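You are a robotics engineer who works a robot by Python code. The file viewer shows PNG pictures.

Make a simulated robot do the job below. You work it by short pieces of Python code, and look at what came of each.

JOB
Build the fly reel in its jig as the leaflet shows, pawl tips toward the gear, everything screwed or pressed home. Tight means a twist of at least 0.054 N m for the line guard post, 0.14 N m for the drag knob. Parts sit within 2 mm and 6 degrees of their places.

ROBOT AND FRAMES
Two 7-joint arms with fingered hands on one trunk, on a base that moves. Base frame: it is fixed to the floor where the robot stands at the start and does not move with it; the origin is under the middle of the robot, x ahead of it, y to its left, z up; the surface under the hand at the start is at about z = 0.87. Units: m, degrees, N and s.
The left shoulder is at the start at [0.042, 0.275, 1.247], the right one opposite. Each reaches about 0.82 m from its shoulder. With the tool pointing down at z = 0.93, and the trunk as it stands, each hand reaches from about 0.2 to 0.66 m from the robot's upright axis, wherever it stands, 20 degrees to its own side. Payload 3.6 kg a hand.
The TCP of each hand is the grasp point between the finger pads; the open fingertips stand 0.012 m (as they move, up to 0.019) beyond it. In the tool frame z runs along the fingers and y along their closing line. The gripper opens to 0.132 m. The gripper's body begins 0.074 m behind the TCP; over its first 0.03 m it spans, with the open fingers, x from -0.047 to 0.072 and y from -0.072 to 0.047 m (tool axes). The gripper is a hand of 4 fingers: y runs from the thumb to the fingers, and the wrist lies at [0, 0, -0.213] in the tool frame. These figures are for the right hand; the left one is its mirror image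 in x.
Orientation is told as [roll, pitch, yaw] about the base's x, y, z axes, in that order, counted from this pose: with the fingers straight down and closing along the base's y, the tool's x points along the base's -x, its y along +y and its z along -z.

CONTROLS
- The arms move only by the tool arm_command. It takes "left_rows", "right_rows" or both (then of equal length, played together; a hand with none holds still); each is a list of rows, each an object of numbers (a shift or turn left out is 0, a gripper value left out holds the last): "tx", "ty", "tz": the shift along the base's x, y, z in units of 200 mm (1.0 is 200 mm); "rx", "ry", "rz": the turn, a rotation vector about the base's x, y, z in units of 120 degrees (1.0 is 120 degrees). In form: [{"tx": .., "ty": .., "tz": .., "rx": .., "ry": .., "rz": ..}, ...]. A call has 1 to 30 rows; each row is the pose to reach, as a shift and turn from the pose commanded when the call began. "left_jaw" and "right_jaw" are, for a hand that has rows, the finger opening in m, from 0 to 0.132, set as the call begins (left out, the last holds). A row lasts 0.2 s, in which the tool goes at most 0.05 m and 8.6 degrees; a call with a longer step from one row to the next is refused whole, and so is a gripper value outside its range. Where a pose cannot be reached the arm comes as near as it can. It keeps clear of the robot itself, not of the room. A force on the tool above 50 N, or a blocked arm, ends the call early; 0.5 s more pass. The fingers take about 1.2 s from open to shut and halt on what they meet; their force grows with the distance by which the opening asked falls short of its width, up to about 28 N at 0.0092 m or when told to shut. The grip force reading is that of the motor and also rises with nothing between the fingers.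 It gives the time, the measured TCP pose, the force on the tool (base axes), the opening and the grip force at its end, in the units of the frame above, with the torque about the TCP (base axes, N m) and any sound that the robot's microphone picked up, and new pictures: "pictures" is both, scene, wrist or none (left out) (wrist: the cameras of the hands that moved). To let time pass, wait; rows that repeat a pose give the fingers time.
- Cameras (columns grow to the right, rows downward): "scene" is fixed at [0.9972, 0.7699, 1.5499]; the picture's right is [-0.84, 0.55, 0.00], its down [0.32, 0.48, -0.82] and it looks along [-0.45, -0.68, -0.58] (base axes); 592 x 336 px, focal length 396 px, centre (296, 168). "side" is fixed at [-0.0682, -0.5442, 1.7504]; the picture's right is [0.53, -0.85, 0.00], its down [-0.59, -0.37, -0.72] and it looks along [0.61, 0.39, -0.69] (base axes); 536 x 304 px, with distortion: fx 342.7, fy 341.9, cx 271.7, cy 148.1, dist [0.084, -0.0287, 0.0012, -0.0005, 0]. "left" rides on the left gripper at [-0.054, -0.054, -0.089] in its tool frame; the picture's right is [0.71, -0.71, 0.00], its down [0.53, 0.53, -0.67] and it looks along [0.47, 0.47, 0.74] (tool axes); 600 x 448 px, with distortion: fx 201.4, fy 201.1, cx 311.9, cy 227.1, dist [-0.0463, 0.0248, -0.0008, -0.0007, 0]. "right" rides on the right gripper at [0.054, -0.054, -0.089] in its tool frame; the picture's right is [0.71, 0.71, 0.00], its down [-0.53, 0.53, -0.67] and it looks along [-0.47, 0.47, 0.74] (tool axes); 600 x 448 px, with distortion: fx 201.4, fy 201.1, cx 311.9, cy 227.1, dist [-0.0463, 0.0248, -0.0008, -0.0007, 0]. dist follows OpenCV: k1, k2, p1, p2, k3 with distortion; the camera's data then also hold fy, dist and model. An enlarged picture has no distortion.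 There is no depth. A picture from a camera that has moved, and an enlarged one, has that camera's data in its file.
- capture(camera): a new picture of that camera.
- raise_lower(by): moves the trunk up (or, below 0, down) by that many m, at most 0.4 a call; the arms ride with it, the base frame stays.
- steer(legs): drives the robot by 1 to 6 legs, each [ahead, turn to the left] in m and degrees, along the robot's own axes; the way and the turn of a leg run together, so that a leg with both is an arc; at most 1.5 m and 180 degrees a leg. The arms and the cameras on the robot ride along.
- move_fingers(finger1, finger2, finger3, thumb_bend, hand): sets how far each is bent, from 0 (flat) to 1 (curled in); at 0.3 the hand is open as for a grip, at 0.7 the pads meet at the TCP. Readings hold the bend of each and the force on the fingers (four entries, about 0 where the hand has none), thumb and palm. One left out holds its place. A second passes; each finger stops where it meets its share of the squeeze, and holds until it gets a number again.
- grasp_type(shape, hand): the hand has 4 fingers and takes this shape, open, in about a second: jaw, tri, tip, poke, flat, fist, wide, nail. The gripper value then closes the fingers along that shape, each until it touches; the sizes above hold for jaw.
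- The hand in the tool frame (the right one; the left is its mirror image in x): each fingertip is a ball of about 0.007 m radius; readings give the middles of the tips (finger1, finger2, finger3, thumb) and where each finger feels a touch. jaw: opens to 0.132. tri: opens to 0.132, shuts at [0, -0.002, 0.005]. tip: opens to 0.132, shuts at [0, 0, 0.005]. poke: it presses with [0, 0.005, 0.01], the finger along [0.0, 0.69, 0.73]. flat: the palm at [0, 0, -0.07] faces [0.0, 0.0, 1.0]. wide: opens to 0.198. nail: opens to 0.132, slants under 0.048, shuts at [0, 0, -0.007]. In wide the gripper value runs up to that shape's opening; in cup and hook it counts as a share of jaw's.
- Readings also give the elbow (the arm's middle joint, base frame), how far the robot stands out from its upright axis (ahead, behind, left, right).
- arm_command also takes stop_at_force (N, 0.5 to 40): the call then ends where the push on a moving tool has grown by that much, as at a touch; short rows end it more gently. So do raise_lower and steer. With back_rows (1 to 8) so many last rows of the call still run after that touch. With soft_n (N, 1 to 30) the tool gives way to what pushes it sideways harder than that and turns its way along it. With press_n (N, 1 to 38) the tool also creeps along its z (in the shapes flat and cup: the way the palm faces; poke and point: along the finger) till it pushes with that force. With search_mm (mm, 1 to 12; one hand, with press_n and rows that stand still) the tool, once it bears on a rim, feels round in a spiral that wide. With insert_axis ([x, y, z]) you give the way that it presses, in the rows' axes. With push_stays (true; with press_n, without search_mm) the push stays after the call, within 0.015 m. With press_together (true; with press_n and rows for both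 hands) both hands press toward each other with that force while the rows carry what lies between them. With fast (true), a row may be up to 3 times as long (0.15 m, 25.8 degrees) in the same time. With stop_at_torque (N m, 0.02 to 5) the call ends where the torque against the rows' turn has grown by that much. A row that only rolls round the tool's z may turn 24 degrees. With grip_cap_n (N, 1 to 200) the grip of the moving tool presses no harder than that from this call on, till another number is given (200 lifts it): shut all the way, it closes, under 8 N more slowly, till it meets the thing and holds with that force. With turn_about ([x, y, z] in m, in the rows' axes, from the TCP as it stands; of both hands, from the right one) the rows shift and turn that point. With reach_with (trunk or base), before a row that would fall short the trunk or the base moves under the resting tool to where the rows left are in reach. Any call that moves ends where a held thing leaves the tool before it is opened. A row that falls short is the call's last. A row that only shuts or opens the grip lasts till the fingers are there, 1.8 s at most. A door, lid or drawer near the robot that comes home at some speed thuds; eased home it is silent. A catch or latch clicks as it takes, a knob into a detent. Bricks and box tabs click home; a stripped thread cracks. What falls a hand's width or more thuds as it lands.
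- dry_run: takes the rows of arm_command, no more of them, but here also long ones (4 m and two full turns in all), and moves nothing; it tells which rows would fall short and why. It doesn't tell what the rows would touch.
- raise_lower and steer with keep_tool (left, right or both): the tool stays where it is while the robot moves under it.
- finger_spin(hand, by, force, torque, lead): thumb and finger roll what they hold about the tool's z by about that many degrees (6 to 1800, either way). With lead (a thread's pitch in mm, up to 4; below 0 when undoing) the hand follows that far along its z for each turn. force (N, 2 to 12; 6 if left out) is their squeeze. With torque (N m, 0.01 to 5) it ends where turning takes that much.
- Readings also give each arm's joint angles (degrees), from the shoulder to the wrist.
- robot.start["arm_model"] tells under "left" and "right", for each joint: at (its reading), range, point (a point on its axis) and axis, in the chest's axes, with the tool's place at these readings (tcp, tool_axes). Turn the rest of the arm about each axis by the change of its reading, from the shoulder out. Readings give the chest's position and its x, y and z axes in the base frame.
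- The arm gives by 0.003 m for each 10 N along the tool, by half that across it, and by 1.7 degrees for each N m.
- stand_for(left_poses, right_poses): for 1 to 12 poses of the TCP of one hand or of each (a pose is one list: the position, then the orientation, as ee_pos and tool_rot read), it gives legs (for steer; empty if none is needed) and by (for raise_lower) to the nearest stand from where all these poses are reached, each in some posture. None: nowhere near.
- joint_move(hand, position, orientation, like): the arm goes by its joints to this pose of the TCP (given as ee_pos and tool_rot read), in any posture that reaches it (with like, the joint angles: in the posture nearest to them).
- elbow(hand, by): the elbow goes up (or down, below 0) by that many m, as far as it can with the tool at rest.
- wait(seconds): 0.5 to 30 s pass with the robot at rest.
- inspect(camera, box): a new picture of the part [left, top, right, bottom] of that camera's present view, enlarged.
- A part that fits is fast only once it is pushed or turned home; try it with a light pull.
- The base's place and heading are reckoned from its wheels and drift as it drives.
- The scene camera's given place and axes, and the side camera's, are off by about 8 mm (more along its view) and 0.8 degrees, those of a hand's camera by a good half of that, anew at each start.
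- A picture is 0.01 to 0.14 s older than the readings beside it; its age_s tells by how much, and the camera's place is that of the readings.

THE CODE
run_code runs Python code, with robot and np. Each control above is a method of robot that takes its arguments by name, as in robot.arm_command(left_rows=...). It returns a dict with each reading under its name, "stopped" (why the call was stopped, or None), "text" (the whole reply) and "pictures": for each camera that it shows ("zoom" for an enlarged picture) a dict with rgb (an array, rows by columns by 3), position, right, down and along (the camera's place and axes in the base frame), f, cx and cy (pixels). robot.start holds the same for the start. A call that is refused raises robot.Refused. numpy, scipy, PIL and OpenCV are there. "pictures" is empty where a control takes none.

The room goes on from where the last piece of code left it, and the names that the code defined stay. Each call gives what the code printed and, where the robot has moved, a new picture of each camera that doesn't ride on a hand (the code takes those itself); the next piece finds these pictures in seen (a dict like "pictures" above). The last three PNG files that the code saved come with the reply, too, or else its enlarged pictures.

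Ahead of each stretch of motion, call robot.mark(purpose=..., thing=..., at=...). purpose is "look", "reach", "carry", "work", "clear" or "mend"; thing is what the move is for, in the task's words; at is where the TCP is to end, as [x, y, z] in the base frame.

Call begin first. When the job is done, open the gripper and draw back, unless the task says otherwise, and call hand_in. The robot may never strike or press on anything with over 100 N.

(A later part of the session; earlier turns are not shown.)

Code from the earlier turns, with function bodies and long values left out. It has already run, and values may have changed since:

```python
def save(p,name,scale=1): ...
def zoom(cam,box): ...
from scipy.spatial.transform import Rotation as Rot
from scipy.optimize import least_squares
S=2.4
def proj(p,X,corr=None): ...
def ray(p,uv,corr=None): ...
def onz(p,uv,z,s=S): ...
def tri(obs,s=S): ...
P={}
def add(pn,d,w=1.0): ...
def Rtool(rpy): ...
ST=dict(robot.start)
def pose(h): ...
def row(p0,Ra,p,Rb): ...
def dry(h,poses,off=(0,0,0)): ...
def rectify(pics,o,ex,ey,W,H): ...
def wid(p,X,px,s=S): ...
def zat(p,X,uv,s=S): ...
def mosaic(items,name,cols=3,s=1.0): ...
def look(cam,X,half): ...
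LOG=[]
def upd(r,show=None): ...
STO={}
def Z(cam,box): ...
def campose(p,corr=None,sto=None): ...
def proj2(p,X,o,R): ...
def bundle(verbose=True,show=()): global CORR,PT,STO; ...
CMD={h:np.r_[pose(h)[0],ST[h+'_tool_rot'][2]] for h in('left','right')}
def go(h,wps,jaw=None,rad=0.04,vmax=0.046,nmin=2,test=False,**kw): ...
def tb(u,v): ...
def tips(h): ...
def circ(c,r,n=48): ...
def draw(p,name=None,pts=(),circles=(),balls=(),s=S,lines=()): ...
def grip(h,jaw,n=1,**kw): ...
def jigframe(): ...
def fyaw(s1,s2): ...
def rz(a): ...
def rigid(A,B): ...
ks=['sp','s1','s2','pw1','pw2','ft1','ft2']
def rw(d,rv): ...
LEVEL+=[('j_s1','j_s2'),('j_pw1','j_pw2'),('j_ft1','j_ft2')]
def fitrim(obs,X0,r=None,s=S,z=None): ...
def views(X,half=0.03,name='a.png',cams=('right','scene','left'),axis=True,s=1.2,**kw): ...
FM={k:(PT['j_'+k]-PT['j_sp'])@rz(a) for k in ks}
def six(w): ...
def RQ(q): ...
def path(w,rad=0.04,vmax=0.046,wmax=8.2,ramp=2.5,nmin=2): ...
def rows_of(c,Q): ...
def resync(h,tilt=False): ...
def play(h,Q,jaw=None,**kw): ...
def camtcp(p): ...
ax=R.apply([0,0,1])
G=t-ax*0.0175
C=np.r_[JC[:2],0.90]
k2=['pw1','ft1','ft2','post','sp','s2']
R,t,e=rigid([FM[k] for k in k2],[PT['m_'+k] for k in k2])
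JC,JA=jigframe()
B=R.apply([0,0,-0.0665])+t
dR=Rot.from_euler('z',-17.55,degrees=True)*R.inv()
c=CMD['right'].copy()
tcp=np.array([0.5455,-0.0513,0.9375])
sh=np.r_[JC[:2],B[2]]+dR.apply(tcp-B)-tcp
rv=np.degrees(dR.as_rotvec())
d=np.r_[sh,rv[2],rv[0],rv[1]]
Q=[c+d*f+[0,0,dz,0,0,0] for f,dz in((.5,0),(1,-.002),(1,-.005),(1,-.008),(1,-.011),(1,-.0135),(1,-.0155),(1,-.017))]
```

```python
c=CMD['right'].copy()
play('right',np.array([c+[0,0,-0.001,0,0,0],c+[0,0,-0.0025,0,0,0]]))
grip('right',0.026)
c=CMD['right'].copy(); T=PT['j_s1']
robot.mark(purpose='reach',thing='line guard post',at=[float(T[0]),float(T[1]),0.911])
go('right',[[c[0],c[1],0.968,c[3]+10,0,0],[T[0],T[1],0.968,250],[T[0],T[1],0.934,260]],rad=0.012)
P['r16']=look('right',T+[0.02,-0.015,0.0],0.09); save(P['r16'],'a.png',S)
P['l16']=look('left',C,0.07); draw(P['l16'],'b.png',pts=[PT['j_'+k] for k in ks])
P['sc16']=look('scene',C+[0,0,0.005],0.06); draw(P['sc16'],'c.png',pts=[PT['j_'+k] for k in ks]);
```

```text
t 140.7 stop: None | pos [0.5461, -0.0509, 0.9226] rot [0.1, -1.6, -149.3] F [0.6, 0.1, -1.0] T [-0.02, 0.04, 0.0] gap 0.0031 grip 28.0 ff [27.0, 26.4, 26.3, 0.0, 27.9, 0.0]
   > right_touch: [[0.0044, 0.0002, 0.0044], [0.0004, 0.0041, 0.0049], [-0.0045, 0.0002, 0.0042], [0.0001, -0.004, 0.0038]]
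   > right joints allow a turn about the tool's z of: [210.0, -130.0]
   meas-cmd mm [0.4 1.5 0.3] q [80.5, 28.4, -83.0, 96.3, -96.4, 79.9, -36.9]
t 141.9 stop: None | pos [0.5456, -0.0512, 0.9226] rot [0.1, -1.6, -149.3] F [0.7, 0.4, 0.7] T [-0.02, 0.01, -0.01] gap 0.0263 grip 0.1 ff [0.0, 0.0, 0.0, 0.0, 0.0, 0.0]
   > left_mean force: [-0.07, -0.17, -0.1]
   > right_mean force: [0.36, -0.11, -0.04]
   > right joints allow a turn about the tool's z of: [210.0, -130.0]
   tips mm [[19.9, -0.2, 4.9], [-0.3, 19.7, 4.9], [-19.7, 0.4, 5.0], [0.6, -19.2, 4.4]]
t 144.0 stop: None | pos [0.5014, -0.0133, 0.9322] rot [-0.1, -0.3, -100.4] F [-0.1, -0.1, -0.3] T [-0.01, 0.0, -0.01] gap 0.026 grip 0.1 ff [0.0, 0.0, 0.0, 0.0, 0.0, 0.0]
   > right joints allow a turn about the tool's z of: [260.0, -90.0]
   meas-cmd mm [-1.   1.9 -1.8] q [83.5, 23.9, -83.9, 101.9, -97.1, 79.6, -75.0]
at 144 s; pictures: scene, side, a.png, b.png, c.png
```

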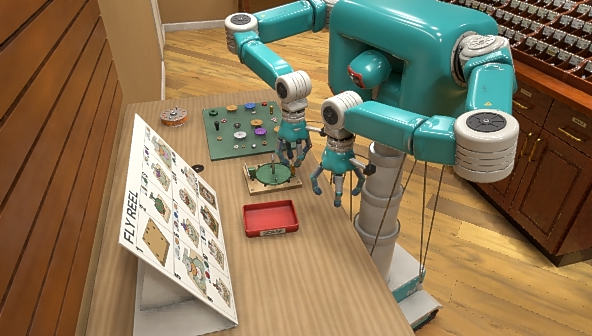

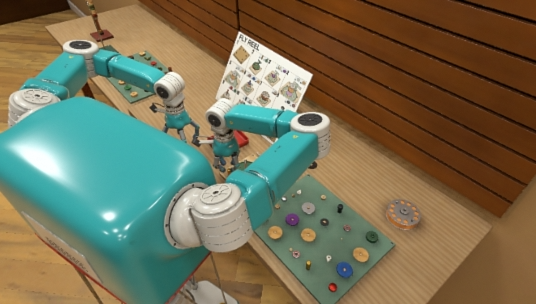

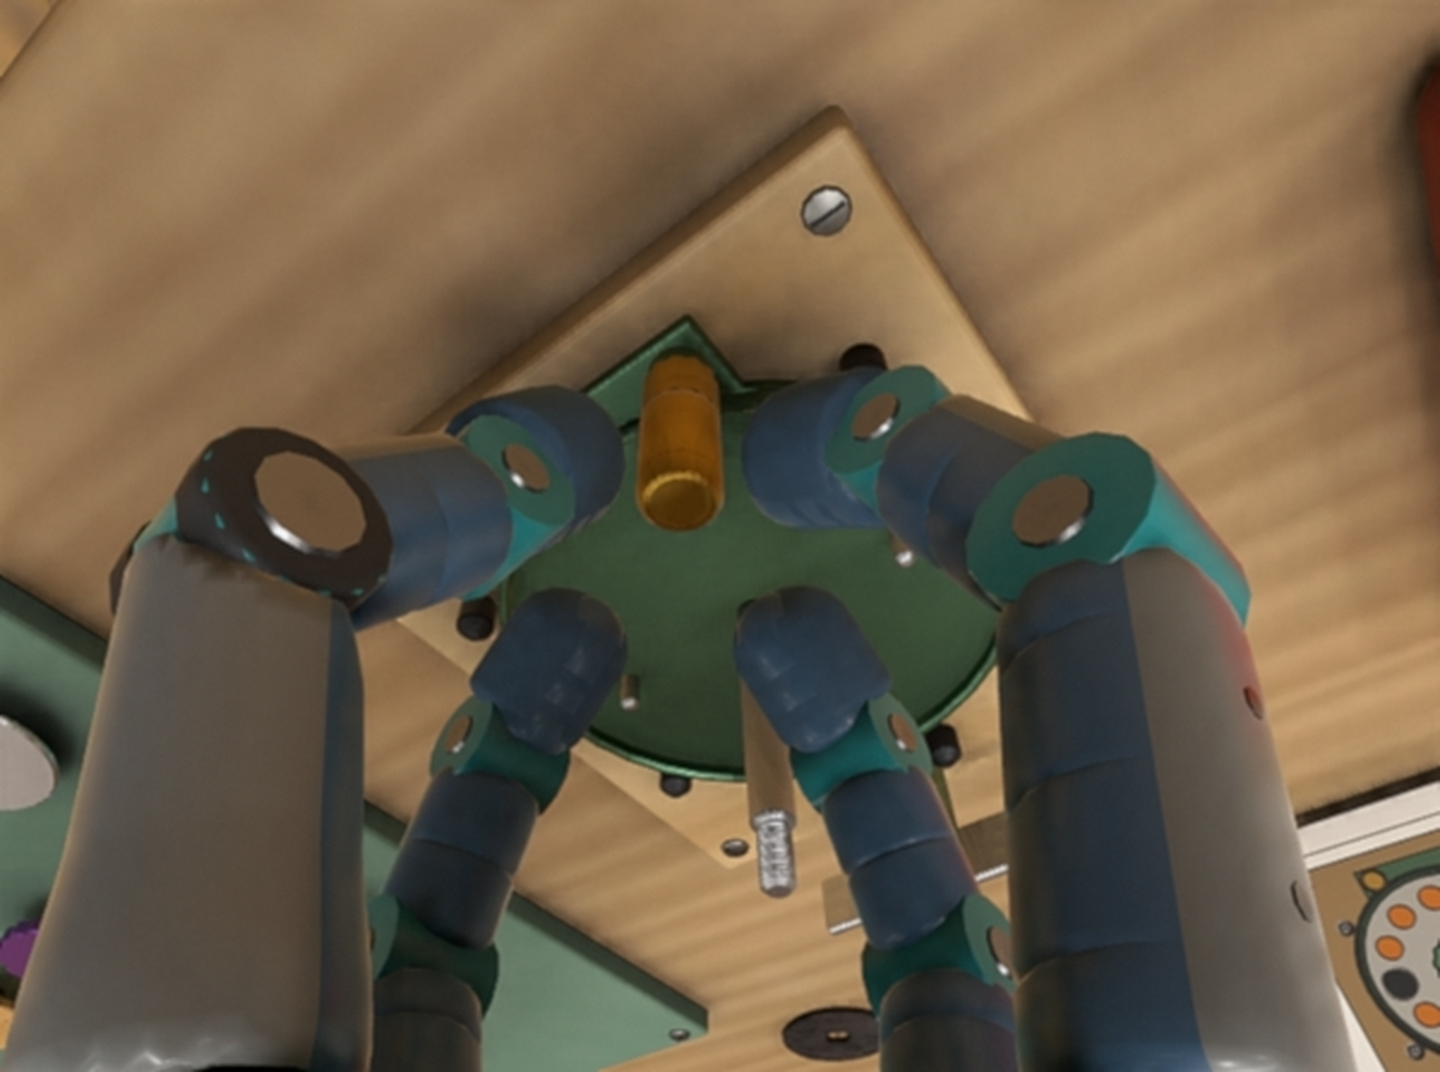

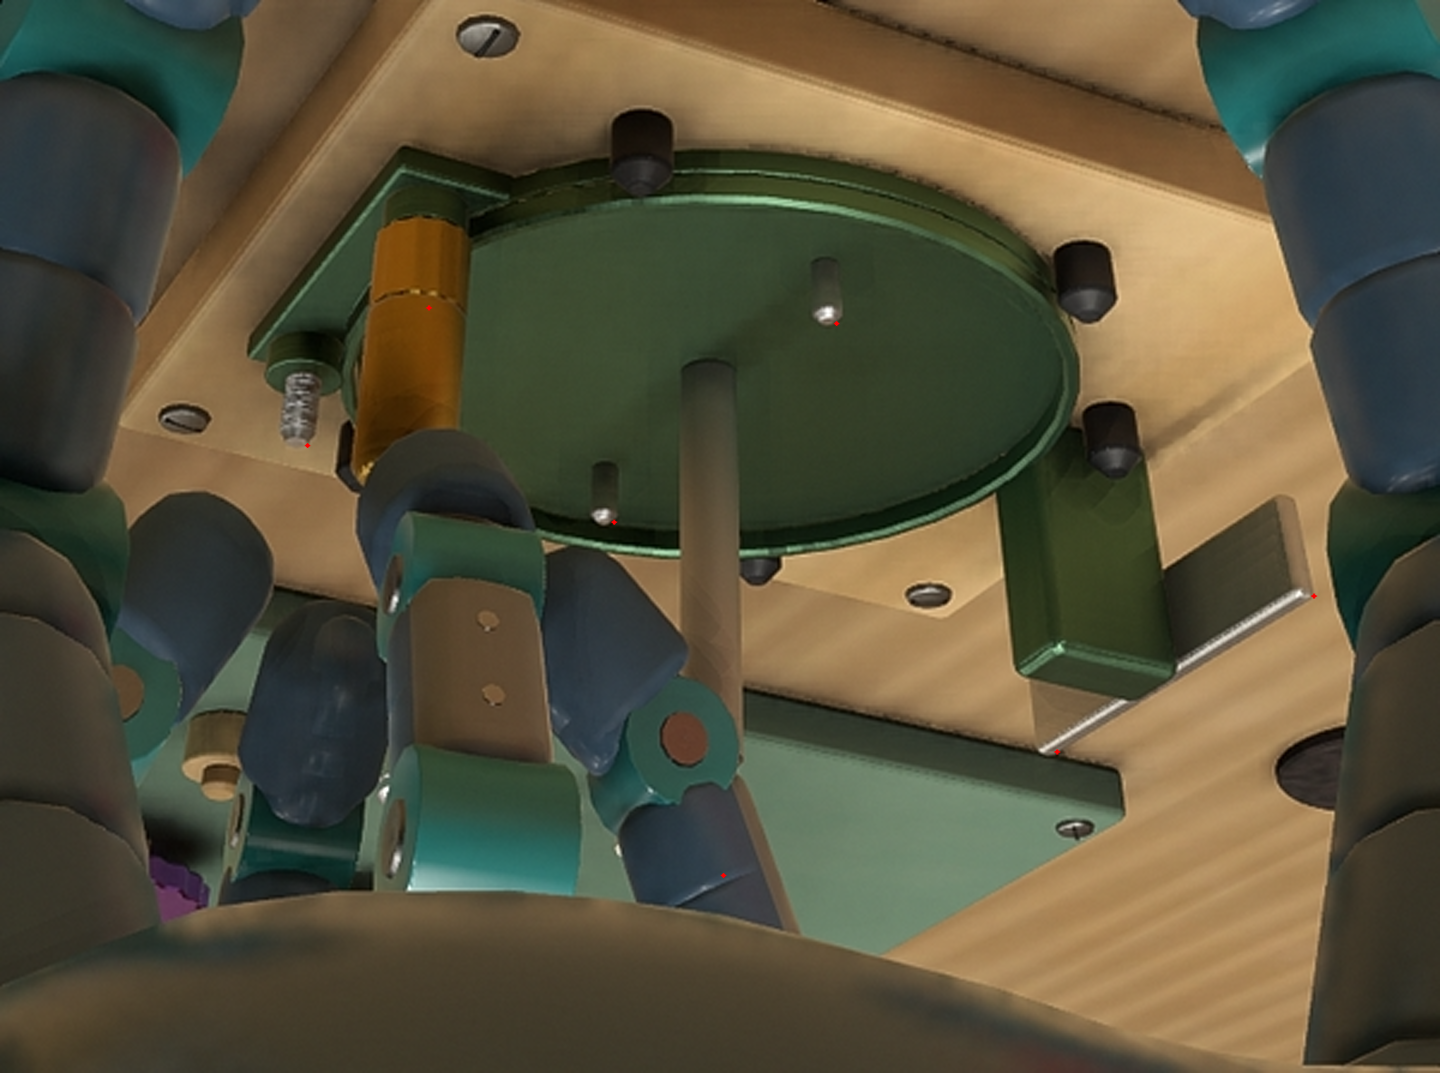

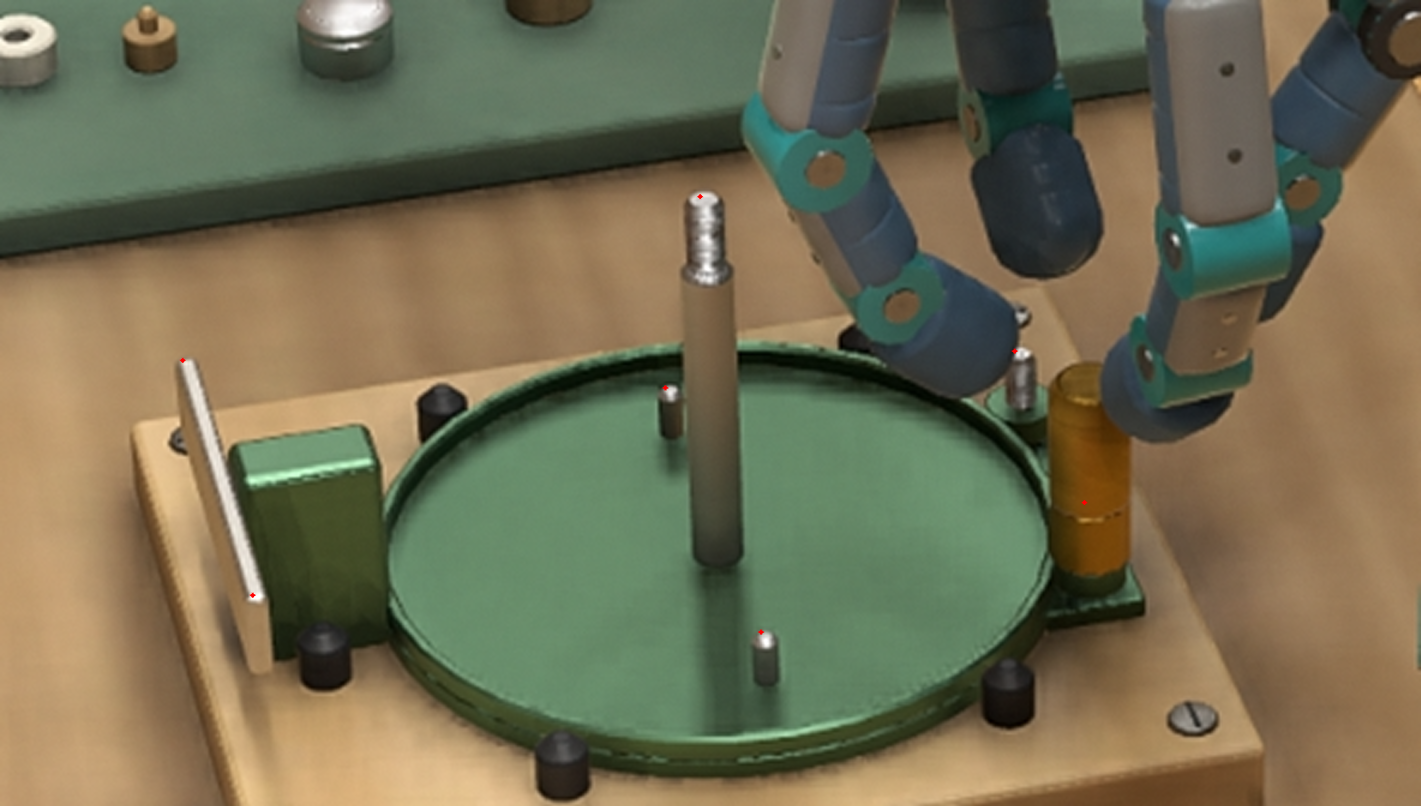

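```python
NOM={'right':np.array([0.0537,-0.0537,-0.0888]),'left':np.array([-0.0537,-0.0537,-0.0888])}
add('r16',dict(J2=(826,210),J4=(734,847),mB=(679,1034),n_post=(680,503),n_sp=(778,888),n_pw1=(906,560),n_pw2=(629,703)),0.8)
add('l16',dict(J2=(488,37),J1=(185,419),J4=(928,595),mB=(1075,828),n_pw1=(828,316),n_pw2=(603,517),n_s2=(297,438),n_ft1=(1303,594),n_ft2=(1045,749)),0.6)
add('sc16',dict(J2=(1192,718),n_sp=(703,198),n_pw1=(765,635),n_pw2=(669,390),n_s2=(1020,353),n_post=(1087,384),n_ft1=(256,598),n_ft2=(186,362)),0.6)
LEVEL+=[('n_pw1','n_pw2')]
bundle(show=['n_post','n_sp','n_s2','n_pw1','n_pw2','j_sp','j_s2'])
tc,Rt=camtcp(P['r16']); print(tc,pose('right')[0],CMD['right'],proj(P['r16'],tc+Rt@[0,0,0.005])*S, Rt[:,2])
```

```text
rms 0.58
  outlier l5 p3 3.8
scene [-0.78  0.48 15.32] [ 0.28 -0.3  -0.3 ] sd [0.9 1.8 1.6]
side [-4.25  2.84 -6.85] [ 0.02  0.12 -0.07] sd [1.4 2.2 1.7]
left [-2.4  -1.84 -0.25] [ 0.42 -0.28 -0.06] sd [0.3 1.3 1.5]
right [-0.39 -2.04 -3.01] [ 0.25 -0.52 -0.03] sd [0.3 1.3 1.5]
('right', 138.0) [ 0.53 -0.21 -0.34] [-0.   -0.02 -0.03]
('left', 138.0) [0.77 0.3  0.18] [-0.01 -0.01  0.07]
('right', 144.0) [-0.88  0.14  0.5 ] [-0.02  0.   -0.02]
('left', 144.0) [0.76 0.12 0.17] [-0.   -0.01  0.07]
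n_post [ 0.5028 -0.0143  0.9136] [0.3 0.4 2. ]
n_sp [ 0.546  -0.0501  0.9412] [0.3 0.4 2. ]
n_s2 [ 0.4896 -0.054   0.8911] [0.4 0.8 2. ]
n_pw1 [ 0.556  -0.0186  0.8857] [0.3 0.4 2. ]
n_pw2 [ 0.536  -0.0813  0.8857] [0.3 0.5 2. ]
j_sp [ 0.5462 -0.051   0.9415] [0.2 0.3 2. ]
j_s2 [ 0.4899 -0.055   0.8912] [0.2 0.3 2. ]
[ 0.5017 -0.0127  0.9335] [ 0.5014 -0.0133  0.9322] [  0.5024  -0.0152   0.934  260.       0.       0.    ] [680.2787 560.0241] [-0.0017 -0.0041 -1.    ]
at 144 s; pictures: none, as the robot has not moved
```

```python
CMD['right']=np.array([0.5016,-0.0129,0.933,259.7,-0.2,0.1])
X=PT['n_post']
go('right',[[X[0],X[1],0.922,260],[X[0],X[1],0.9115,260]],jaw=0.02,vmax=0.012)
grip('right',0.0,grip_cap_n=14)
robot.mark(purpose='work',thing='line guard post',at=[float(X[0]),float(X[1]),0.911])
def turn(deg,step,first=0,**kw):
    h='right'; n=int(np.ceil(abs(deg)/step)); a=[0]*first+list(np.linspace(0,deg,n+1)[1:])
    y0=CMD[h][3]
    r=upd(robot.arm_command(right_rows=[{'rz':float(v/120)} for v in a],**kw),h)
    y=ST[h+'_tool_rot'][2]; ex=y0+deg
    cand=y+360*np.arange(-2,3); cand=cand[(cand<=max(y0,ex)+3)&(cand>=min(y0,ex)-3)]
    CMD[h][3]=ex if not r['stopped'] else cand[np.argmin(abs(cand-ex))]
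    if 'press_n' in kw: CMD[h][2]=ST[h+'_ee_pos'][2]
    print('   yaw',CMD[h][3],'q7',ST['right_joint angles'][6]); return r
r=turn(-150,6,first=2,press_n=4,stop_at_torque=0.07)
p=look('left',X-[0,0,0.015],0.035); save(p,'a.png',2)
```

```text
t 145.5 stop: None | pos [0.5043, -0.0139, 0.9209] rot [0.1, 0.5, -100.0] F [-0.5, -0.8, 18.9] T [-0.09, 0.0, 0.02] gap 0.0202 grip 0.2 ff [0.0, 0.0, 18.4, 0.1, 0.0, 0.0]
   > right_touch: [-, -, [-0.0047, -0.0004, 0.0059], -]
   > right joints allow a turn about the tool's z of: [260.0, -90.0]
   meas-cmd mm [1.5 0.4 9.4] q [82.1, 23.7, -85.0, 101.1, -99.0, 78.1, -76.1]
t 146.6 stop: None | pos [0.5034, -0.0154, 0.9209] rot [0.1, 0.2, -99.9] F [-3.3, -6.3, 19.5] T [-0.05, 0.03, 0.02] gap 0.0117 grip 0.0 ff [0.7, 0.9, 19.6, 0.0, 0.2, 0.0]
   > left_mean force: [-0.12, 0.12, -0.31]
   > right_mean force: [-1.82, -3.7, 19.74]
   > right_touch: [[0.0072, 0.0005, 0.0073], [0.0006, 0.0045, 0.0078], [-0.0019, -0.0009, 0.0075], -]
   > right joints allow a turn about the tool's z of: [260.0, -90.0]
   tips mm [[12.5, 0.0, 5.5], [0.9, 10.0, 6.0], [-5.3, -0.1, -0.2], [0.8, -12.3, 5.2]]
t 152.4 stop: None | pos [0.5044, -0.0129, 0.9264] rot [0.1, 0.0, 110.0] F [-0.9, -1.5, 4.0] T [-0.02, 0.02, 0.03] gap 0.0 grip 5.2 ff [0.0, 0.1, 0.1, 0.0, 0.1, 0.0]
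   > right joints allow a turn about the tool's z of: [110.0, -240.0]
   yaw 110.0 q7 72.2
at 152 s; pictures: scene, side, a.png
```

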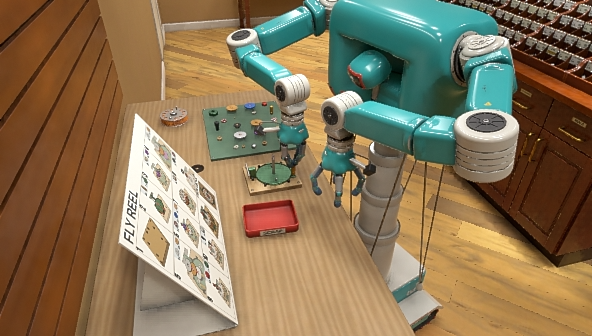

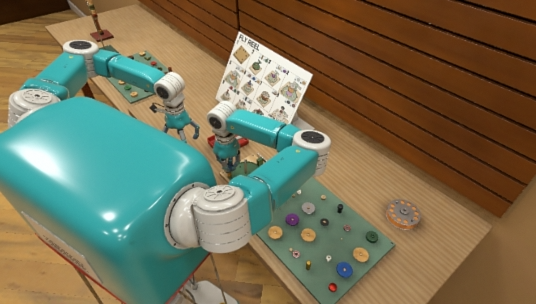

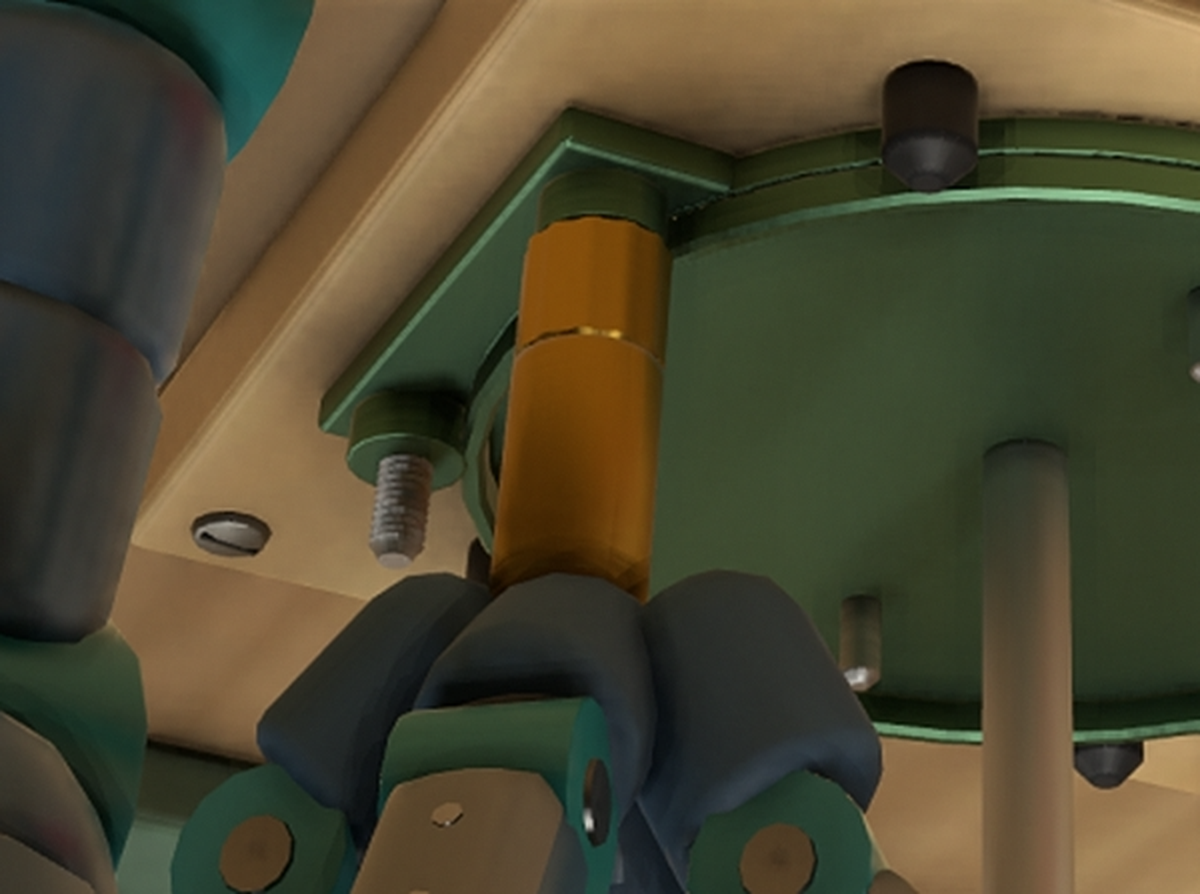

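```python
robot.mark(purpose='mend',thing='line guard post',at=[float(X[0]),float(X[1]),0.911])
c=CMD['right'].copy(); CMD['right'][2]=0.9255
go('right',[[X[0],X[1],0.939,110]],vmax=0.01,grip_cap_n=200)
r=upd(robot.arm_command(right_rows=[{'rz':v/120} for v in (8,26,48,70,92,112,126,130)],right_jaw=0.026),'right'); CMD['right'][3]=240
print(ST['right_fingertips'])
P['r17']=look('right',X+[0.01,-0.01,-0.01],0.09); draw(P['r17'],'a.png',pts=[X,PT['J2'],PT['n_sp'],PT['J4']],balls=tips('right'))
P['sc17']=look('scene',X,0.04); draw(P['sc17'],'b.png',pts=[X],balls=tips('right'))
print(camtcp(P['r17'])[0],CMD['right'])
```

```text
t 153.6 stop: None | pos [0.5043, -0.0134, 0.9386] rot [0.0, 0.0, 110.0] F [0.1, 0.1, -0.5] T [-0.03, 0.02, -0.01] gap 0.0 grip 12.5 ff [0.1, 0.0, 0.0, 0.1, 0.0, 0.0]
   > right joints allow a turn about the tool's z of: [110.0, -240.0]
   meas-cmd mm [ 1.5  0.9 -0.4] q [75.7, 22.8, -74.8, 102.1, -103.0, 88.9, 72.7]
t 155.6 stop: None | pos [0.5046, -0.0134, 0.9381] rot [0.2, 0.0, -119.7] F [0.1, 0.5, 0.0] T [0.02, 0.0, 0.0] gap 0.0256 grip 0.0 ff [0.1, 0.1, 0.1, 0.0, 0.1, 0.0]
   > right joints allow a turn about the tool's z of: [240.0, -110.0]
[[0.0199, -0.0002, 0.0047], [-0.0002, 0.0187, 0.0057], [-0.0204, 0.0006, 0.005], [0.0001, -0.0198, 0.0054]]
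[ 0.5053 -0.0145  0.9373] [  0.5028  -0.0143   0.939  240.       0.       0.    ]
at 156 s; pictures: scene, side, a.png, b.png
```

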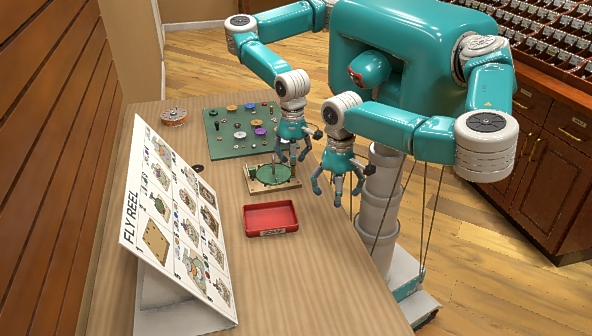

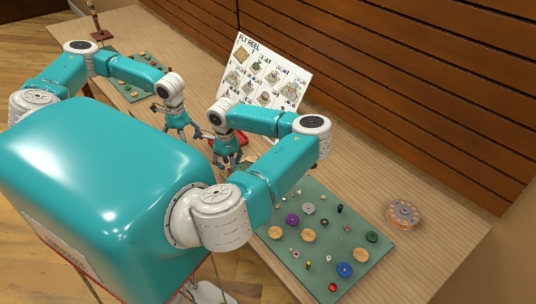

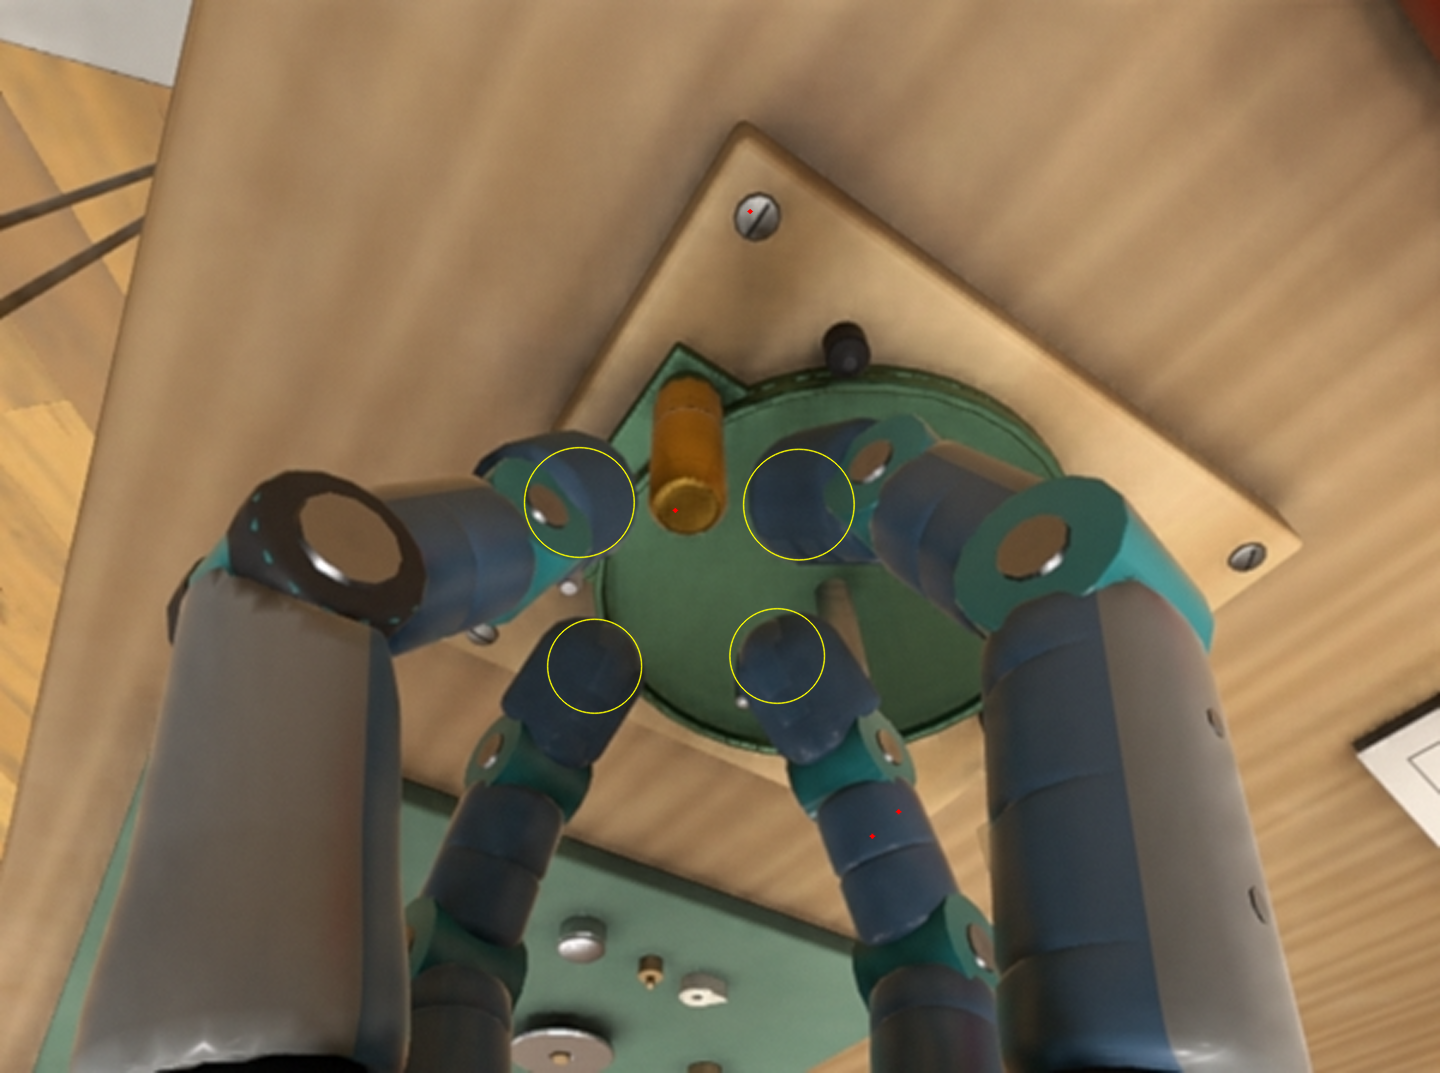

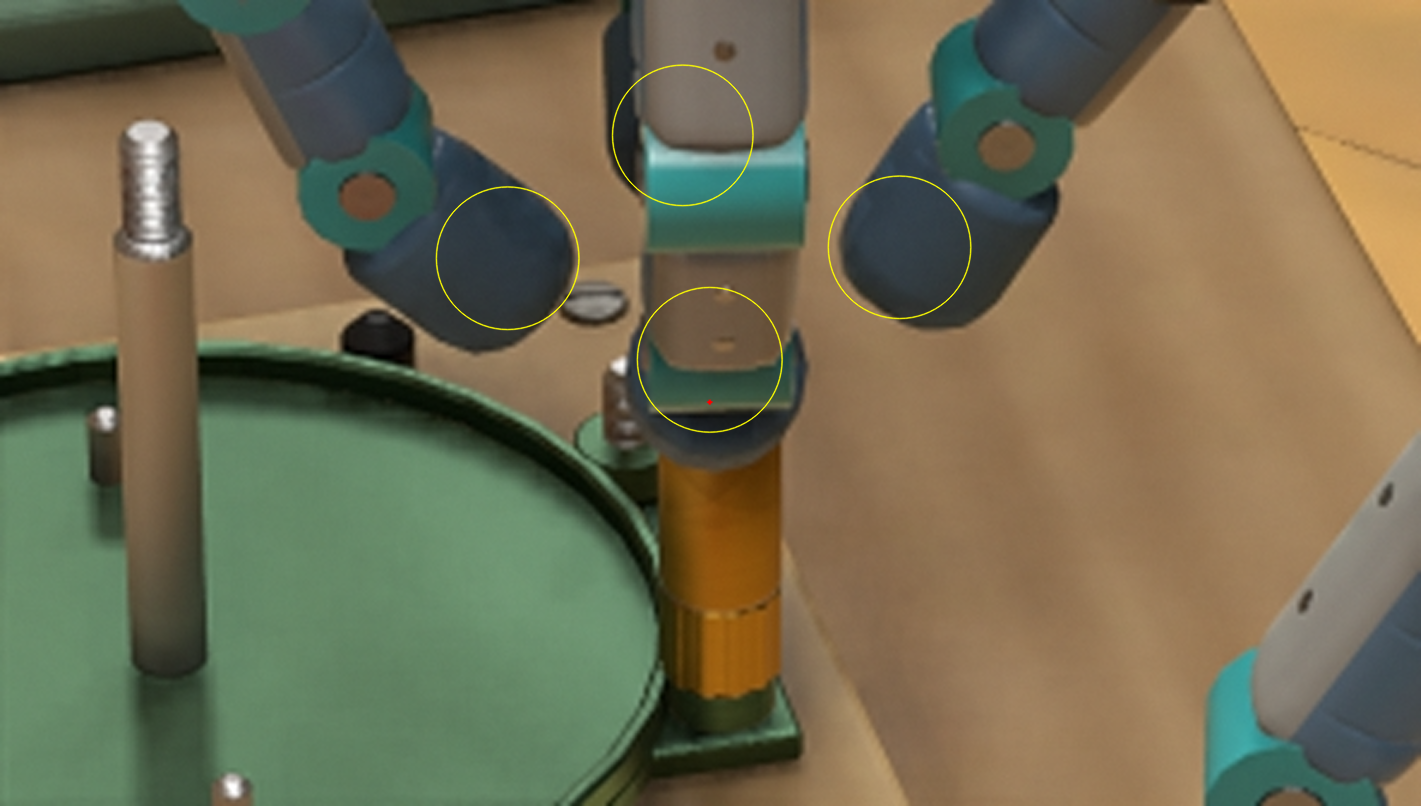

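```python
def refine(p,d,s=S,w=1.0):
    "fit this view's own pose offset from known fixed points"
    X=np.array([PT[k] for k in d]); uv=np.array(list(d.values()))/s
    def res(x):
        o,R=campose(p,None,{p['st']:x}); sig=np.hypot(0.5/w,0.00015*p['f']/((X-o)@R[:,2]))
        return np.r_[((proj2(p,X,o,R)-uv)/sig[:,None]).ravel(),x[:3]/0.0007,x[3:]/0.0012]
    sol=least_squares(res,np.zeros(6),x_scale=1e-3,loss='soft_l1'); STO[p['st']]=sol.x
    print('   refine',(sol.x[:3]*1000).round(2),np.degrees(sol.x[3:]).round(2),'res',dict(zip(d,np.linalg.norm(sol.fun[:-6].reshape(-1,2),axis=1).round(1).tolist())))
def gripaxis(p):
    tc,Rt=camtcp(p); return tc+Rt@np.array([0.0003,0.0003,0])
refine(P['r17'],dict(J2=(757,216),J3=(1246,556),p2=(848,362),steel2=(560,1058),pawl2=(699,996)))
tc=gripaxis(P['r17']); print(tc,onz(P['r17'],(688,506),0.9125),onz(P['r17'],(568,587),0.8912),PT['n_s2'])
```

```text
   refine [-1.09  0.38 -0.02] [ 0.05  0.   -0.04] res {'J2': 0.9, 'J3': 1.0, 'p2': 0.7, 'steel2': 0.4, 'pawl2': 1.6}
[ 0.5045 -0.014   0.9373] [ 0.5035 -0.0133  0.9125] [ 0.4894 -0.0523  0.8912] [ 0.4896 -0.054   0.8911]
at 156 s; pictures: none, as the robot has not moved
```

```python
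CMD['right']=np.array([0.5045,-0.014,0.938,240,0,0])
r=go('right',[[0.5037,-0.0131,0.928,240],[0.5037,-0.0131,0.911,240]],vmax=0.012,stop_at_force=4)
if not r['stopped']:
    grip('right',0.0,grip_cap_n=14)
ps=views(X-[0,0,0.008],0.035,cams=('right','left'),s=1.5)
```

```text
t 157.3 stop: None | pos [0.503, -0.0132, 0.9112] rot [0.0, 0.0, -119.9] F [-0.1, 0.3, 0.1] T [-0.01, 0.0, 0.03] gap 0.0256 grip 0.1 ff [0.0, 0.0, 0.0, 0.0, 0.0, 0.0]
   > right joints allow a turn about the tool's z of: [240.0, -110.0]
   meas-cmd mm [-0.7 -0.1  0.2] q [80.2, 23.0, -84.4, 100.6, -100.7, 79.2, -56.2]
t 158.6 stop: None | pos [0.5031, -0.0132, 0.9111] rot [0.0, 0.0, -119.9] F [0.6, -0.5, -0.3] T [0.0, -0.01, -0.04] gap 0.0063 grip 14.2 ff [9.8, 11.3, 9.7, 0.0, 10.5, 0.1]
   > left_mean force: [0.11, 0.05, 0.2]
   > right_mean force: [0.1, 0.14, 0.23]
   > right_touch: [[0.0071, 0.0, 0.0044], [-0.0004, 0.0059, 0.0066], [-0.0055, 0.0002, 0.0049], [0.0003, -0.0053, 0.0052]]
   > right joints allow a turn about the tool's z of: [240.0, -110.0]
   tips mm [[10.9, 0.2, 5.6], [1.1, 9.4, 5.9], [-9.9, -0.2, 5.2], [-0.4, -9.3, 4.9]]
at 159 s; pictures: scene, side, a.png
```

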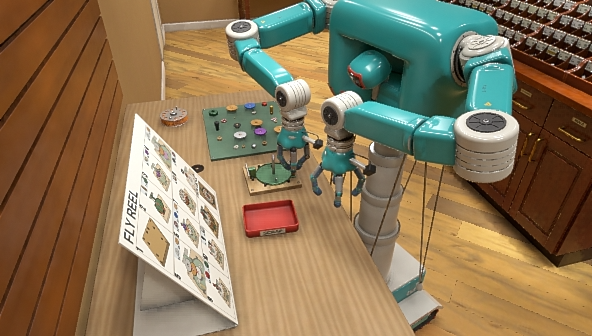

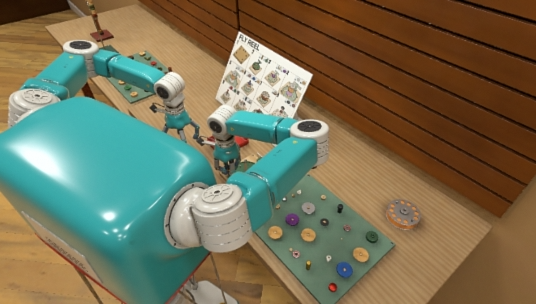

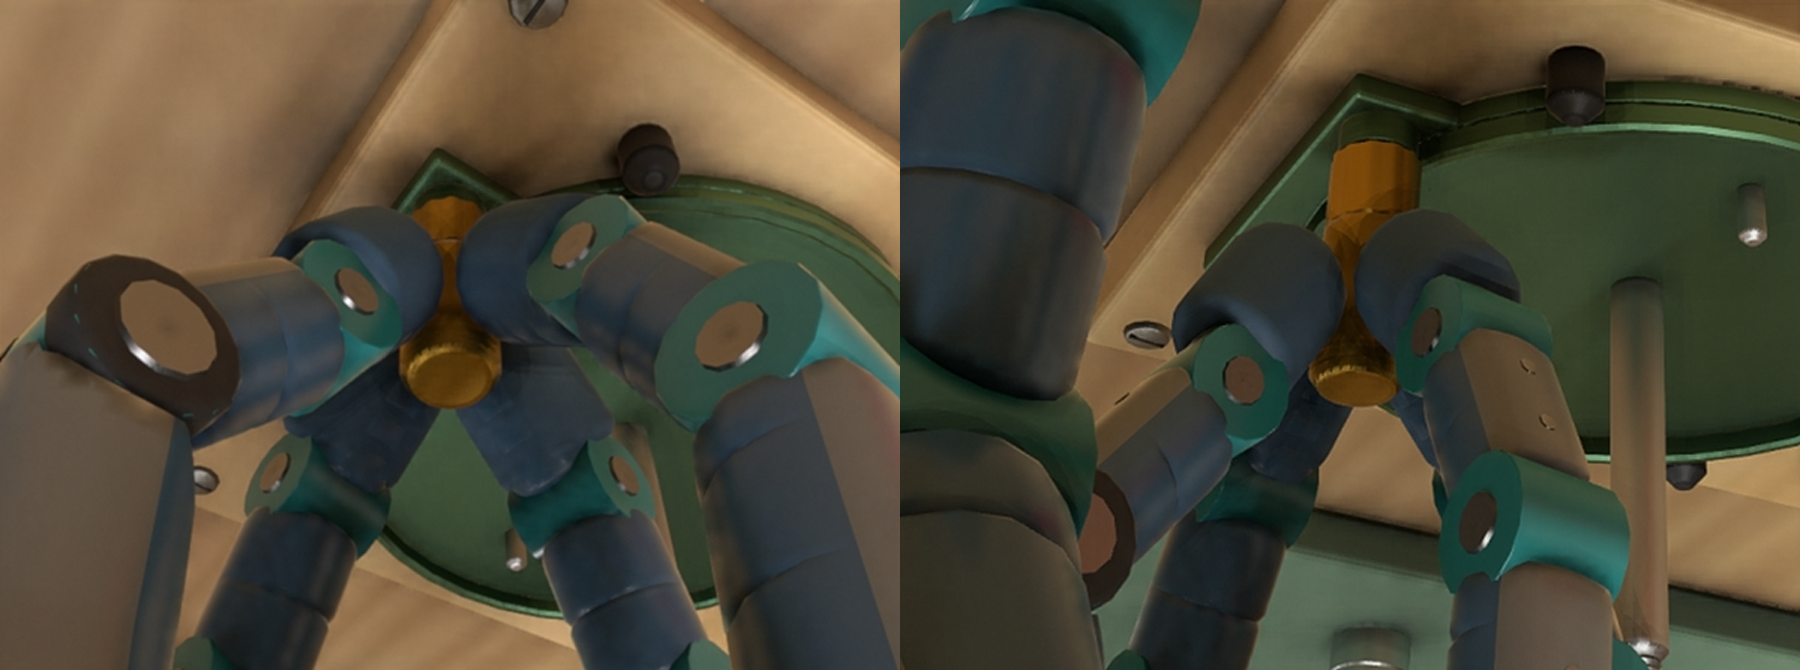

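```python
robot.mark(purpose='work',thing='line guard post',at=[0.503,-0.0132,0.910])
r=turn(-140,5,first=2,press_n=4,stop_at_torque=0.07)
ps=views(X-[0,0,0.008],0.035,cams=('right','left'),s=1.5)
```

```text
t 160.7 stop: stopped in row 6 (right hand): the torque grew by the amount asked; the commanded pose is now the measured one | pos [0.5028, -0.014, 0.9096] rot [0.3, 0.1, -137.3] F [0.0, -1.3, 1.7] T [-0.01, -0.01, 0.03] gap 0.0064 grip 13.5 ff [13.9, 14.2, 12.5, 0.0, 14.5, 0.0]
   > right_touch: [[0.0073, 0.0003, 0.0048], [0.0003, 0.005, 0.0052], [-0.0045, -0.0001, 0.0056], [0.0019, -0.0061, 0.005]]
   > right joints allow a turn about the tool's z of: [230.0, -130.0]
   > stopped in row 6 (right hand): the torque grew by the amount asked; the commanded pose is now the measured one
   yaw 222.7 q7 -38.9
at 161 s; pictures: scene, side, a.png
```

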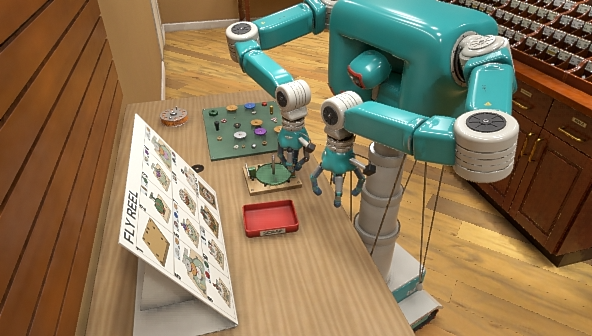

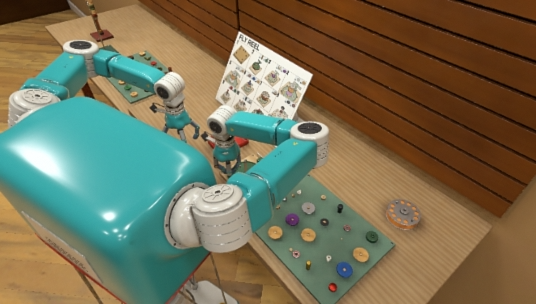

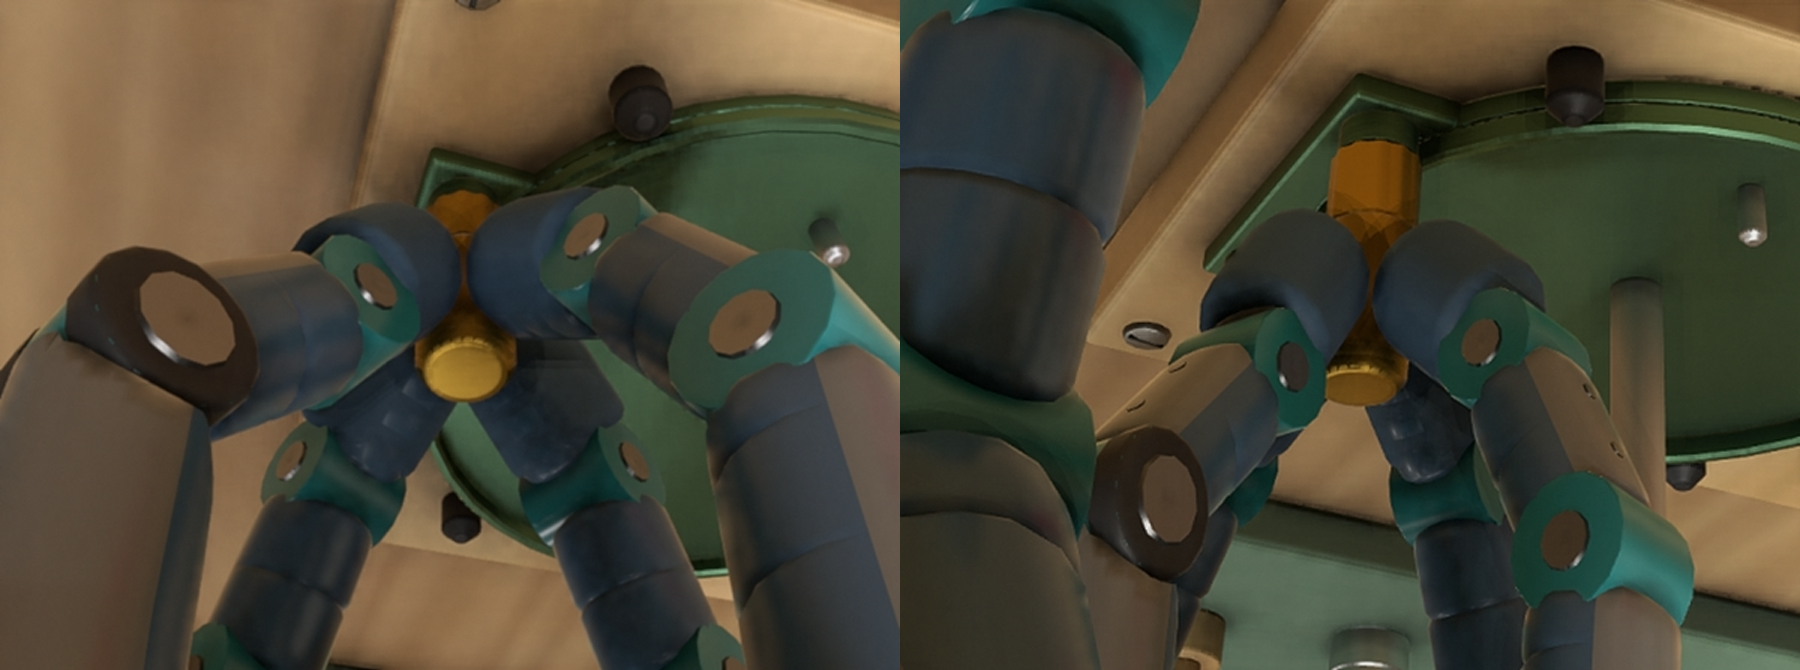

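```python
import re
Ts=np.array([[float(x) for x in re.search(r'right_ft_torque: \[(.*?)\]',t).group(1).split(',')] for t in LOG[:12]]); print('free-air torque mean',Ts.mean(0),'sd',Ts.std(0))
def torque(n=4):
    v=[];f=[]
    for i in range(n):
        r=upd(robot.wait(seconds=0.5)); v.append(r['right_ft_torque']); f.append(r['right_mean force'])
    print('   Tz',[a[2] for a in v],'mean',np.mean(v,0),'F',np.mean(f,0)); return np.mean(v,0)[2]
torque(4)
```

```text
free-air torque mean [-0.0033 -0.0042  0.0058] sd [0.0155 0.015  0.0161]
   Tz [0.05, 0.06, 0.09, 0.03] mean [-0.025  -0.01    0.0575] F [-0.165  -2.3875  2.61  ]
at 163 s; pictures: scene, side
```

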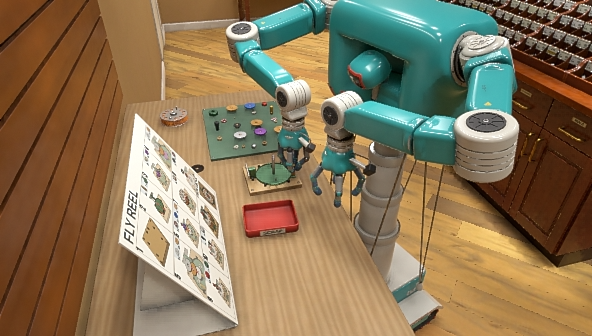

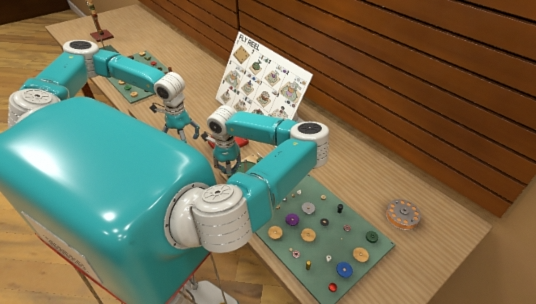

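```python
r=turn(-16,2,press_n=4,stop_at_torque=0.05)
torque(3)
ps=views(X-[0,0,0.008],0.035,cams=('right','left'),s=1.5)
```

```text
t 165.9 stop: stopped in row 8 (right hand): the torque grew by the amount asked; the commanded pose is now the measured one | pos [0.503, -0.0137, 0.9093] rot [0.1, -0.1, -152.0] F [0.4, -2.5, 2.3] T [-0.02, -0.04, 0.09] gap 0.0066 grip 14.3 ff [13.4, 14.9, 13.3, 0.1, 13.6, 0.1]
   > right_touch: [[0.0071, 0.0008, 0.005], [0.0006, 0.0066, 0.0059], [-0.0061, 0.0006, 0.0057], [-0.0001, -0.0068, 0.0046]]
   > right joints allow a turn about the tool's z of: [210.0, -150.0]
   > stopped in row 8 (right hand): the torque grew by the amount asked; the commanded pose is now the measured one
   yaw 208.0 q7 -24.4
   Tz [0.13, 0.15, 0.11] mean [-0.0267 -0.0033  0.13  ] F [ 0.56   -1.6767  3.1567]
at 167 s; pictures: scene, side, a.png
```

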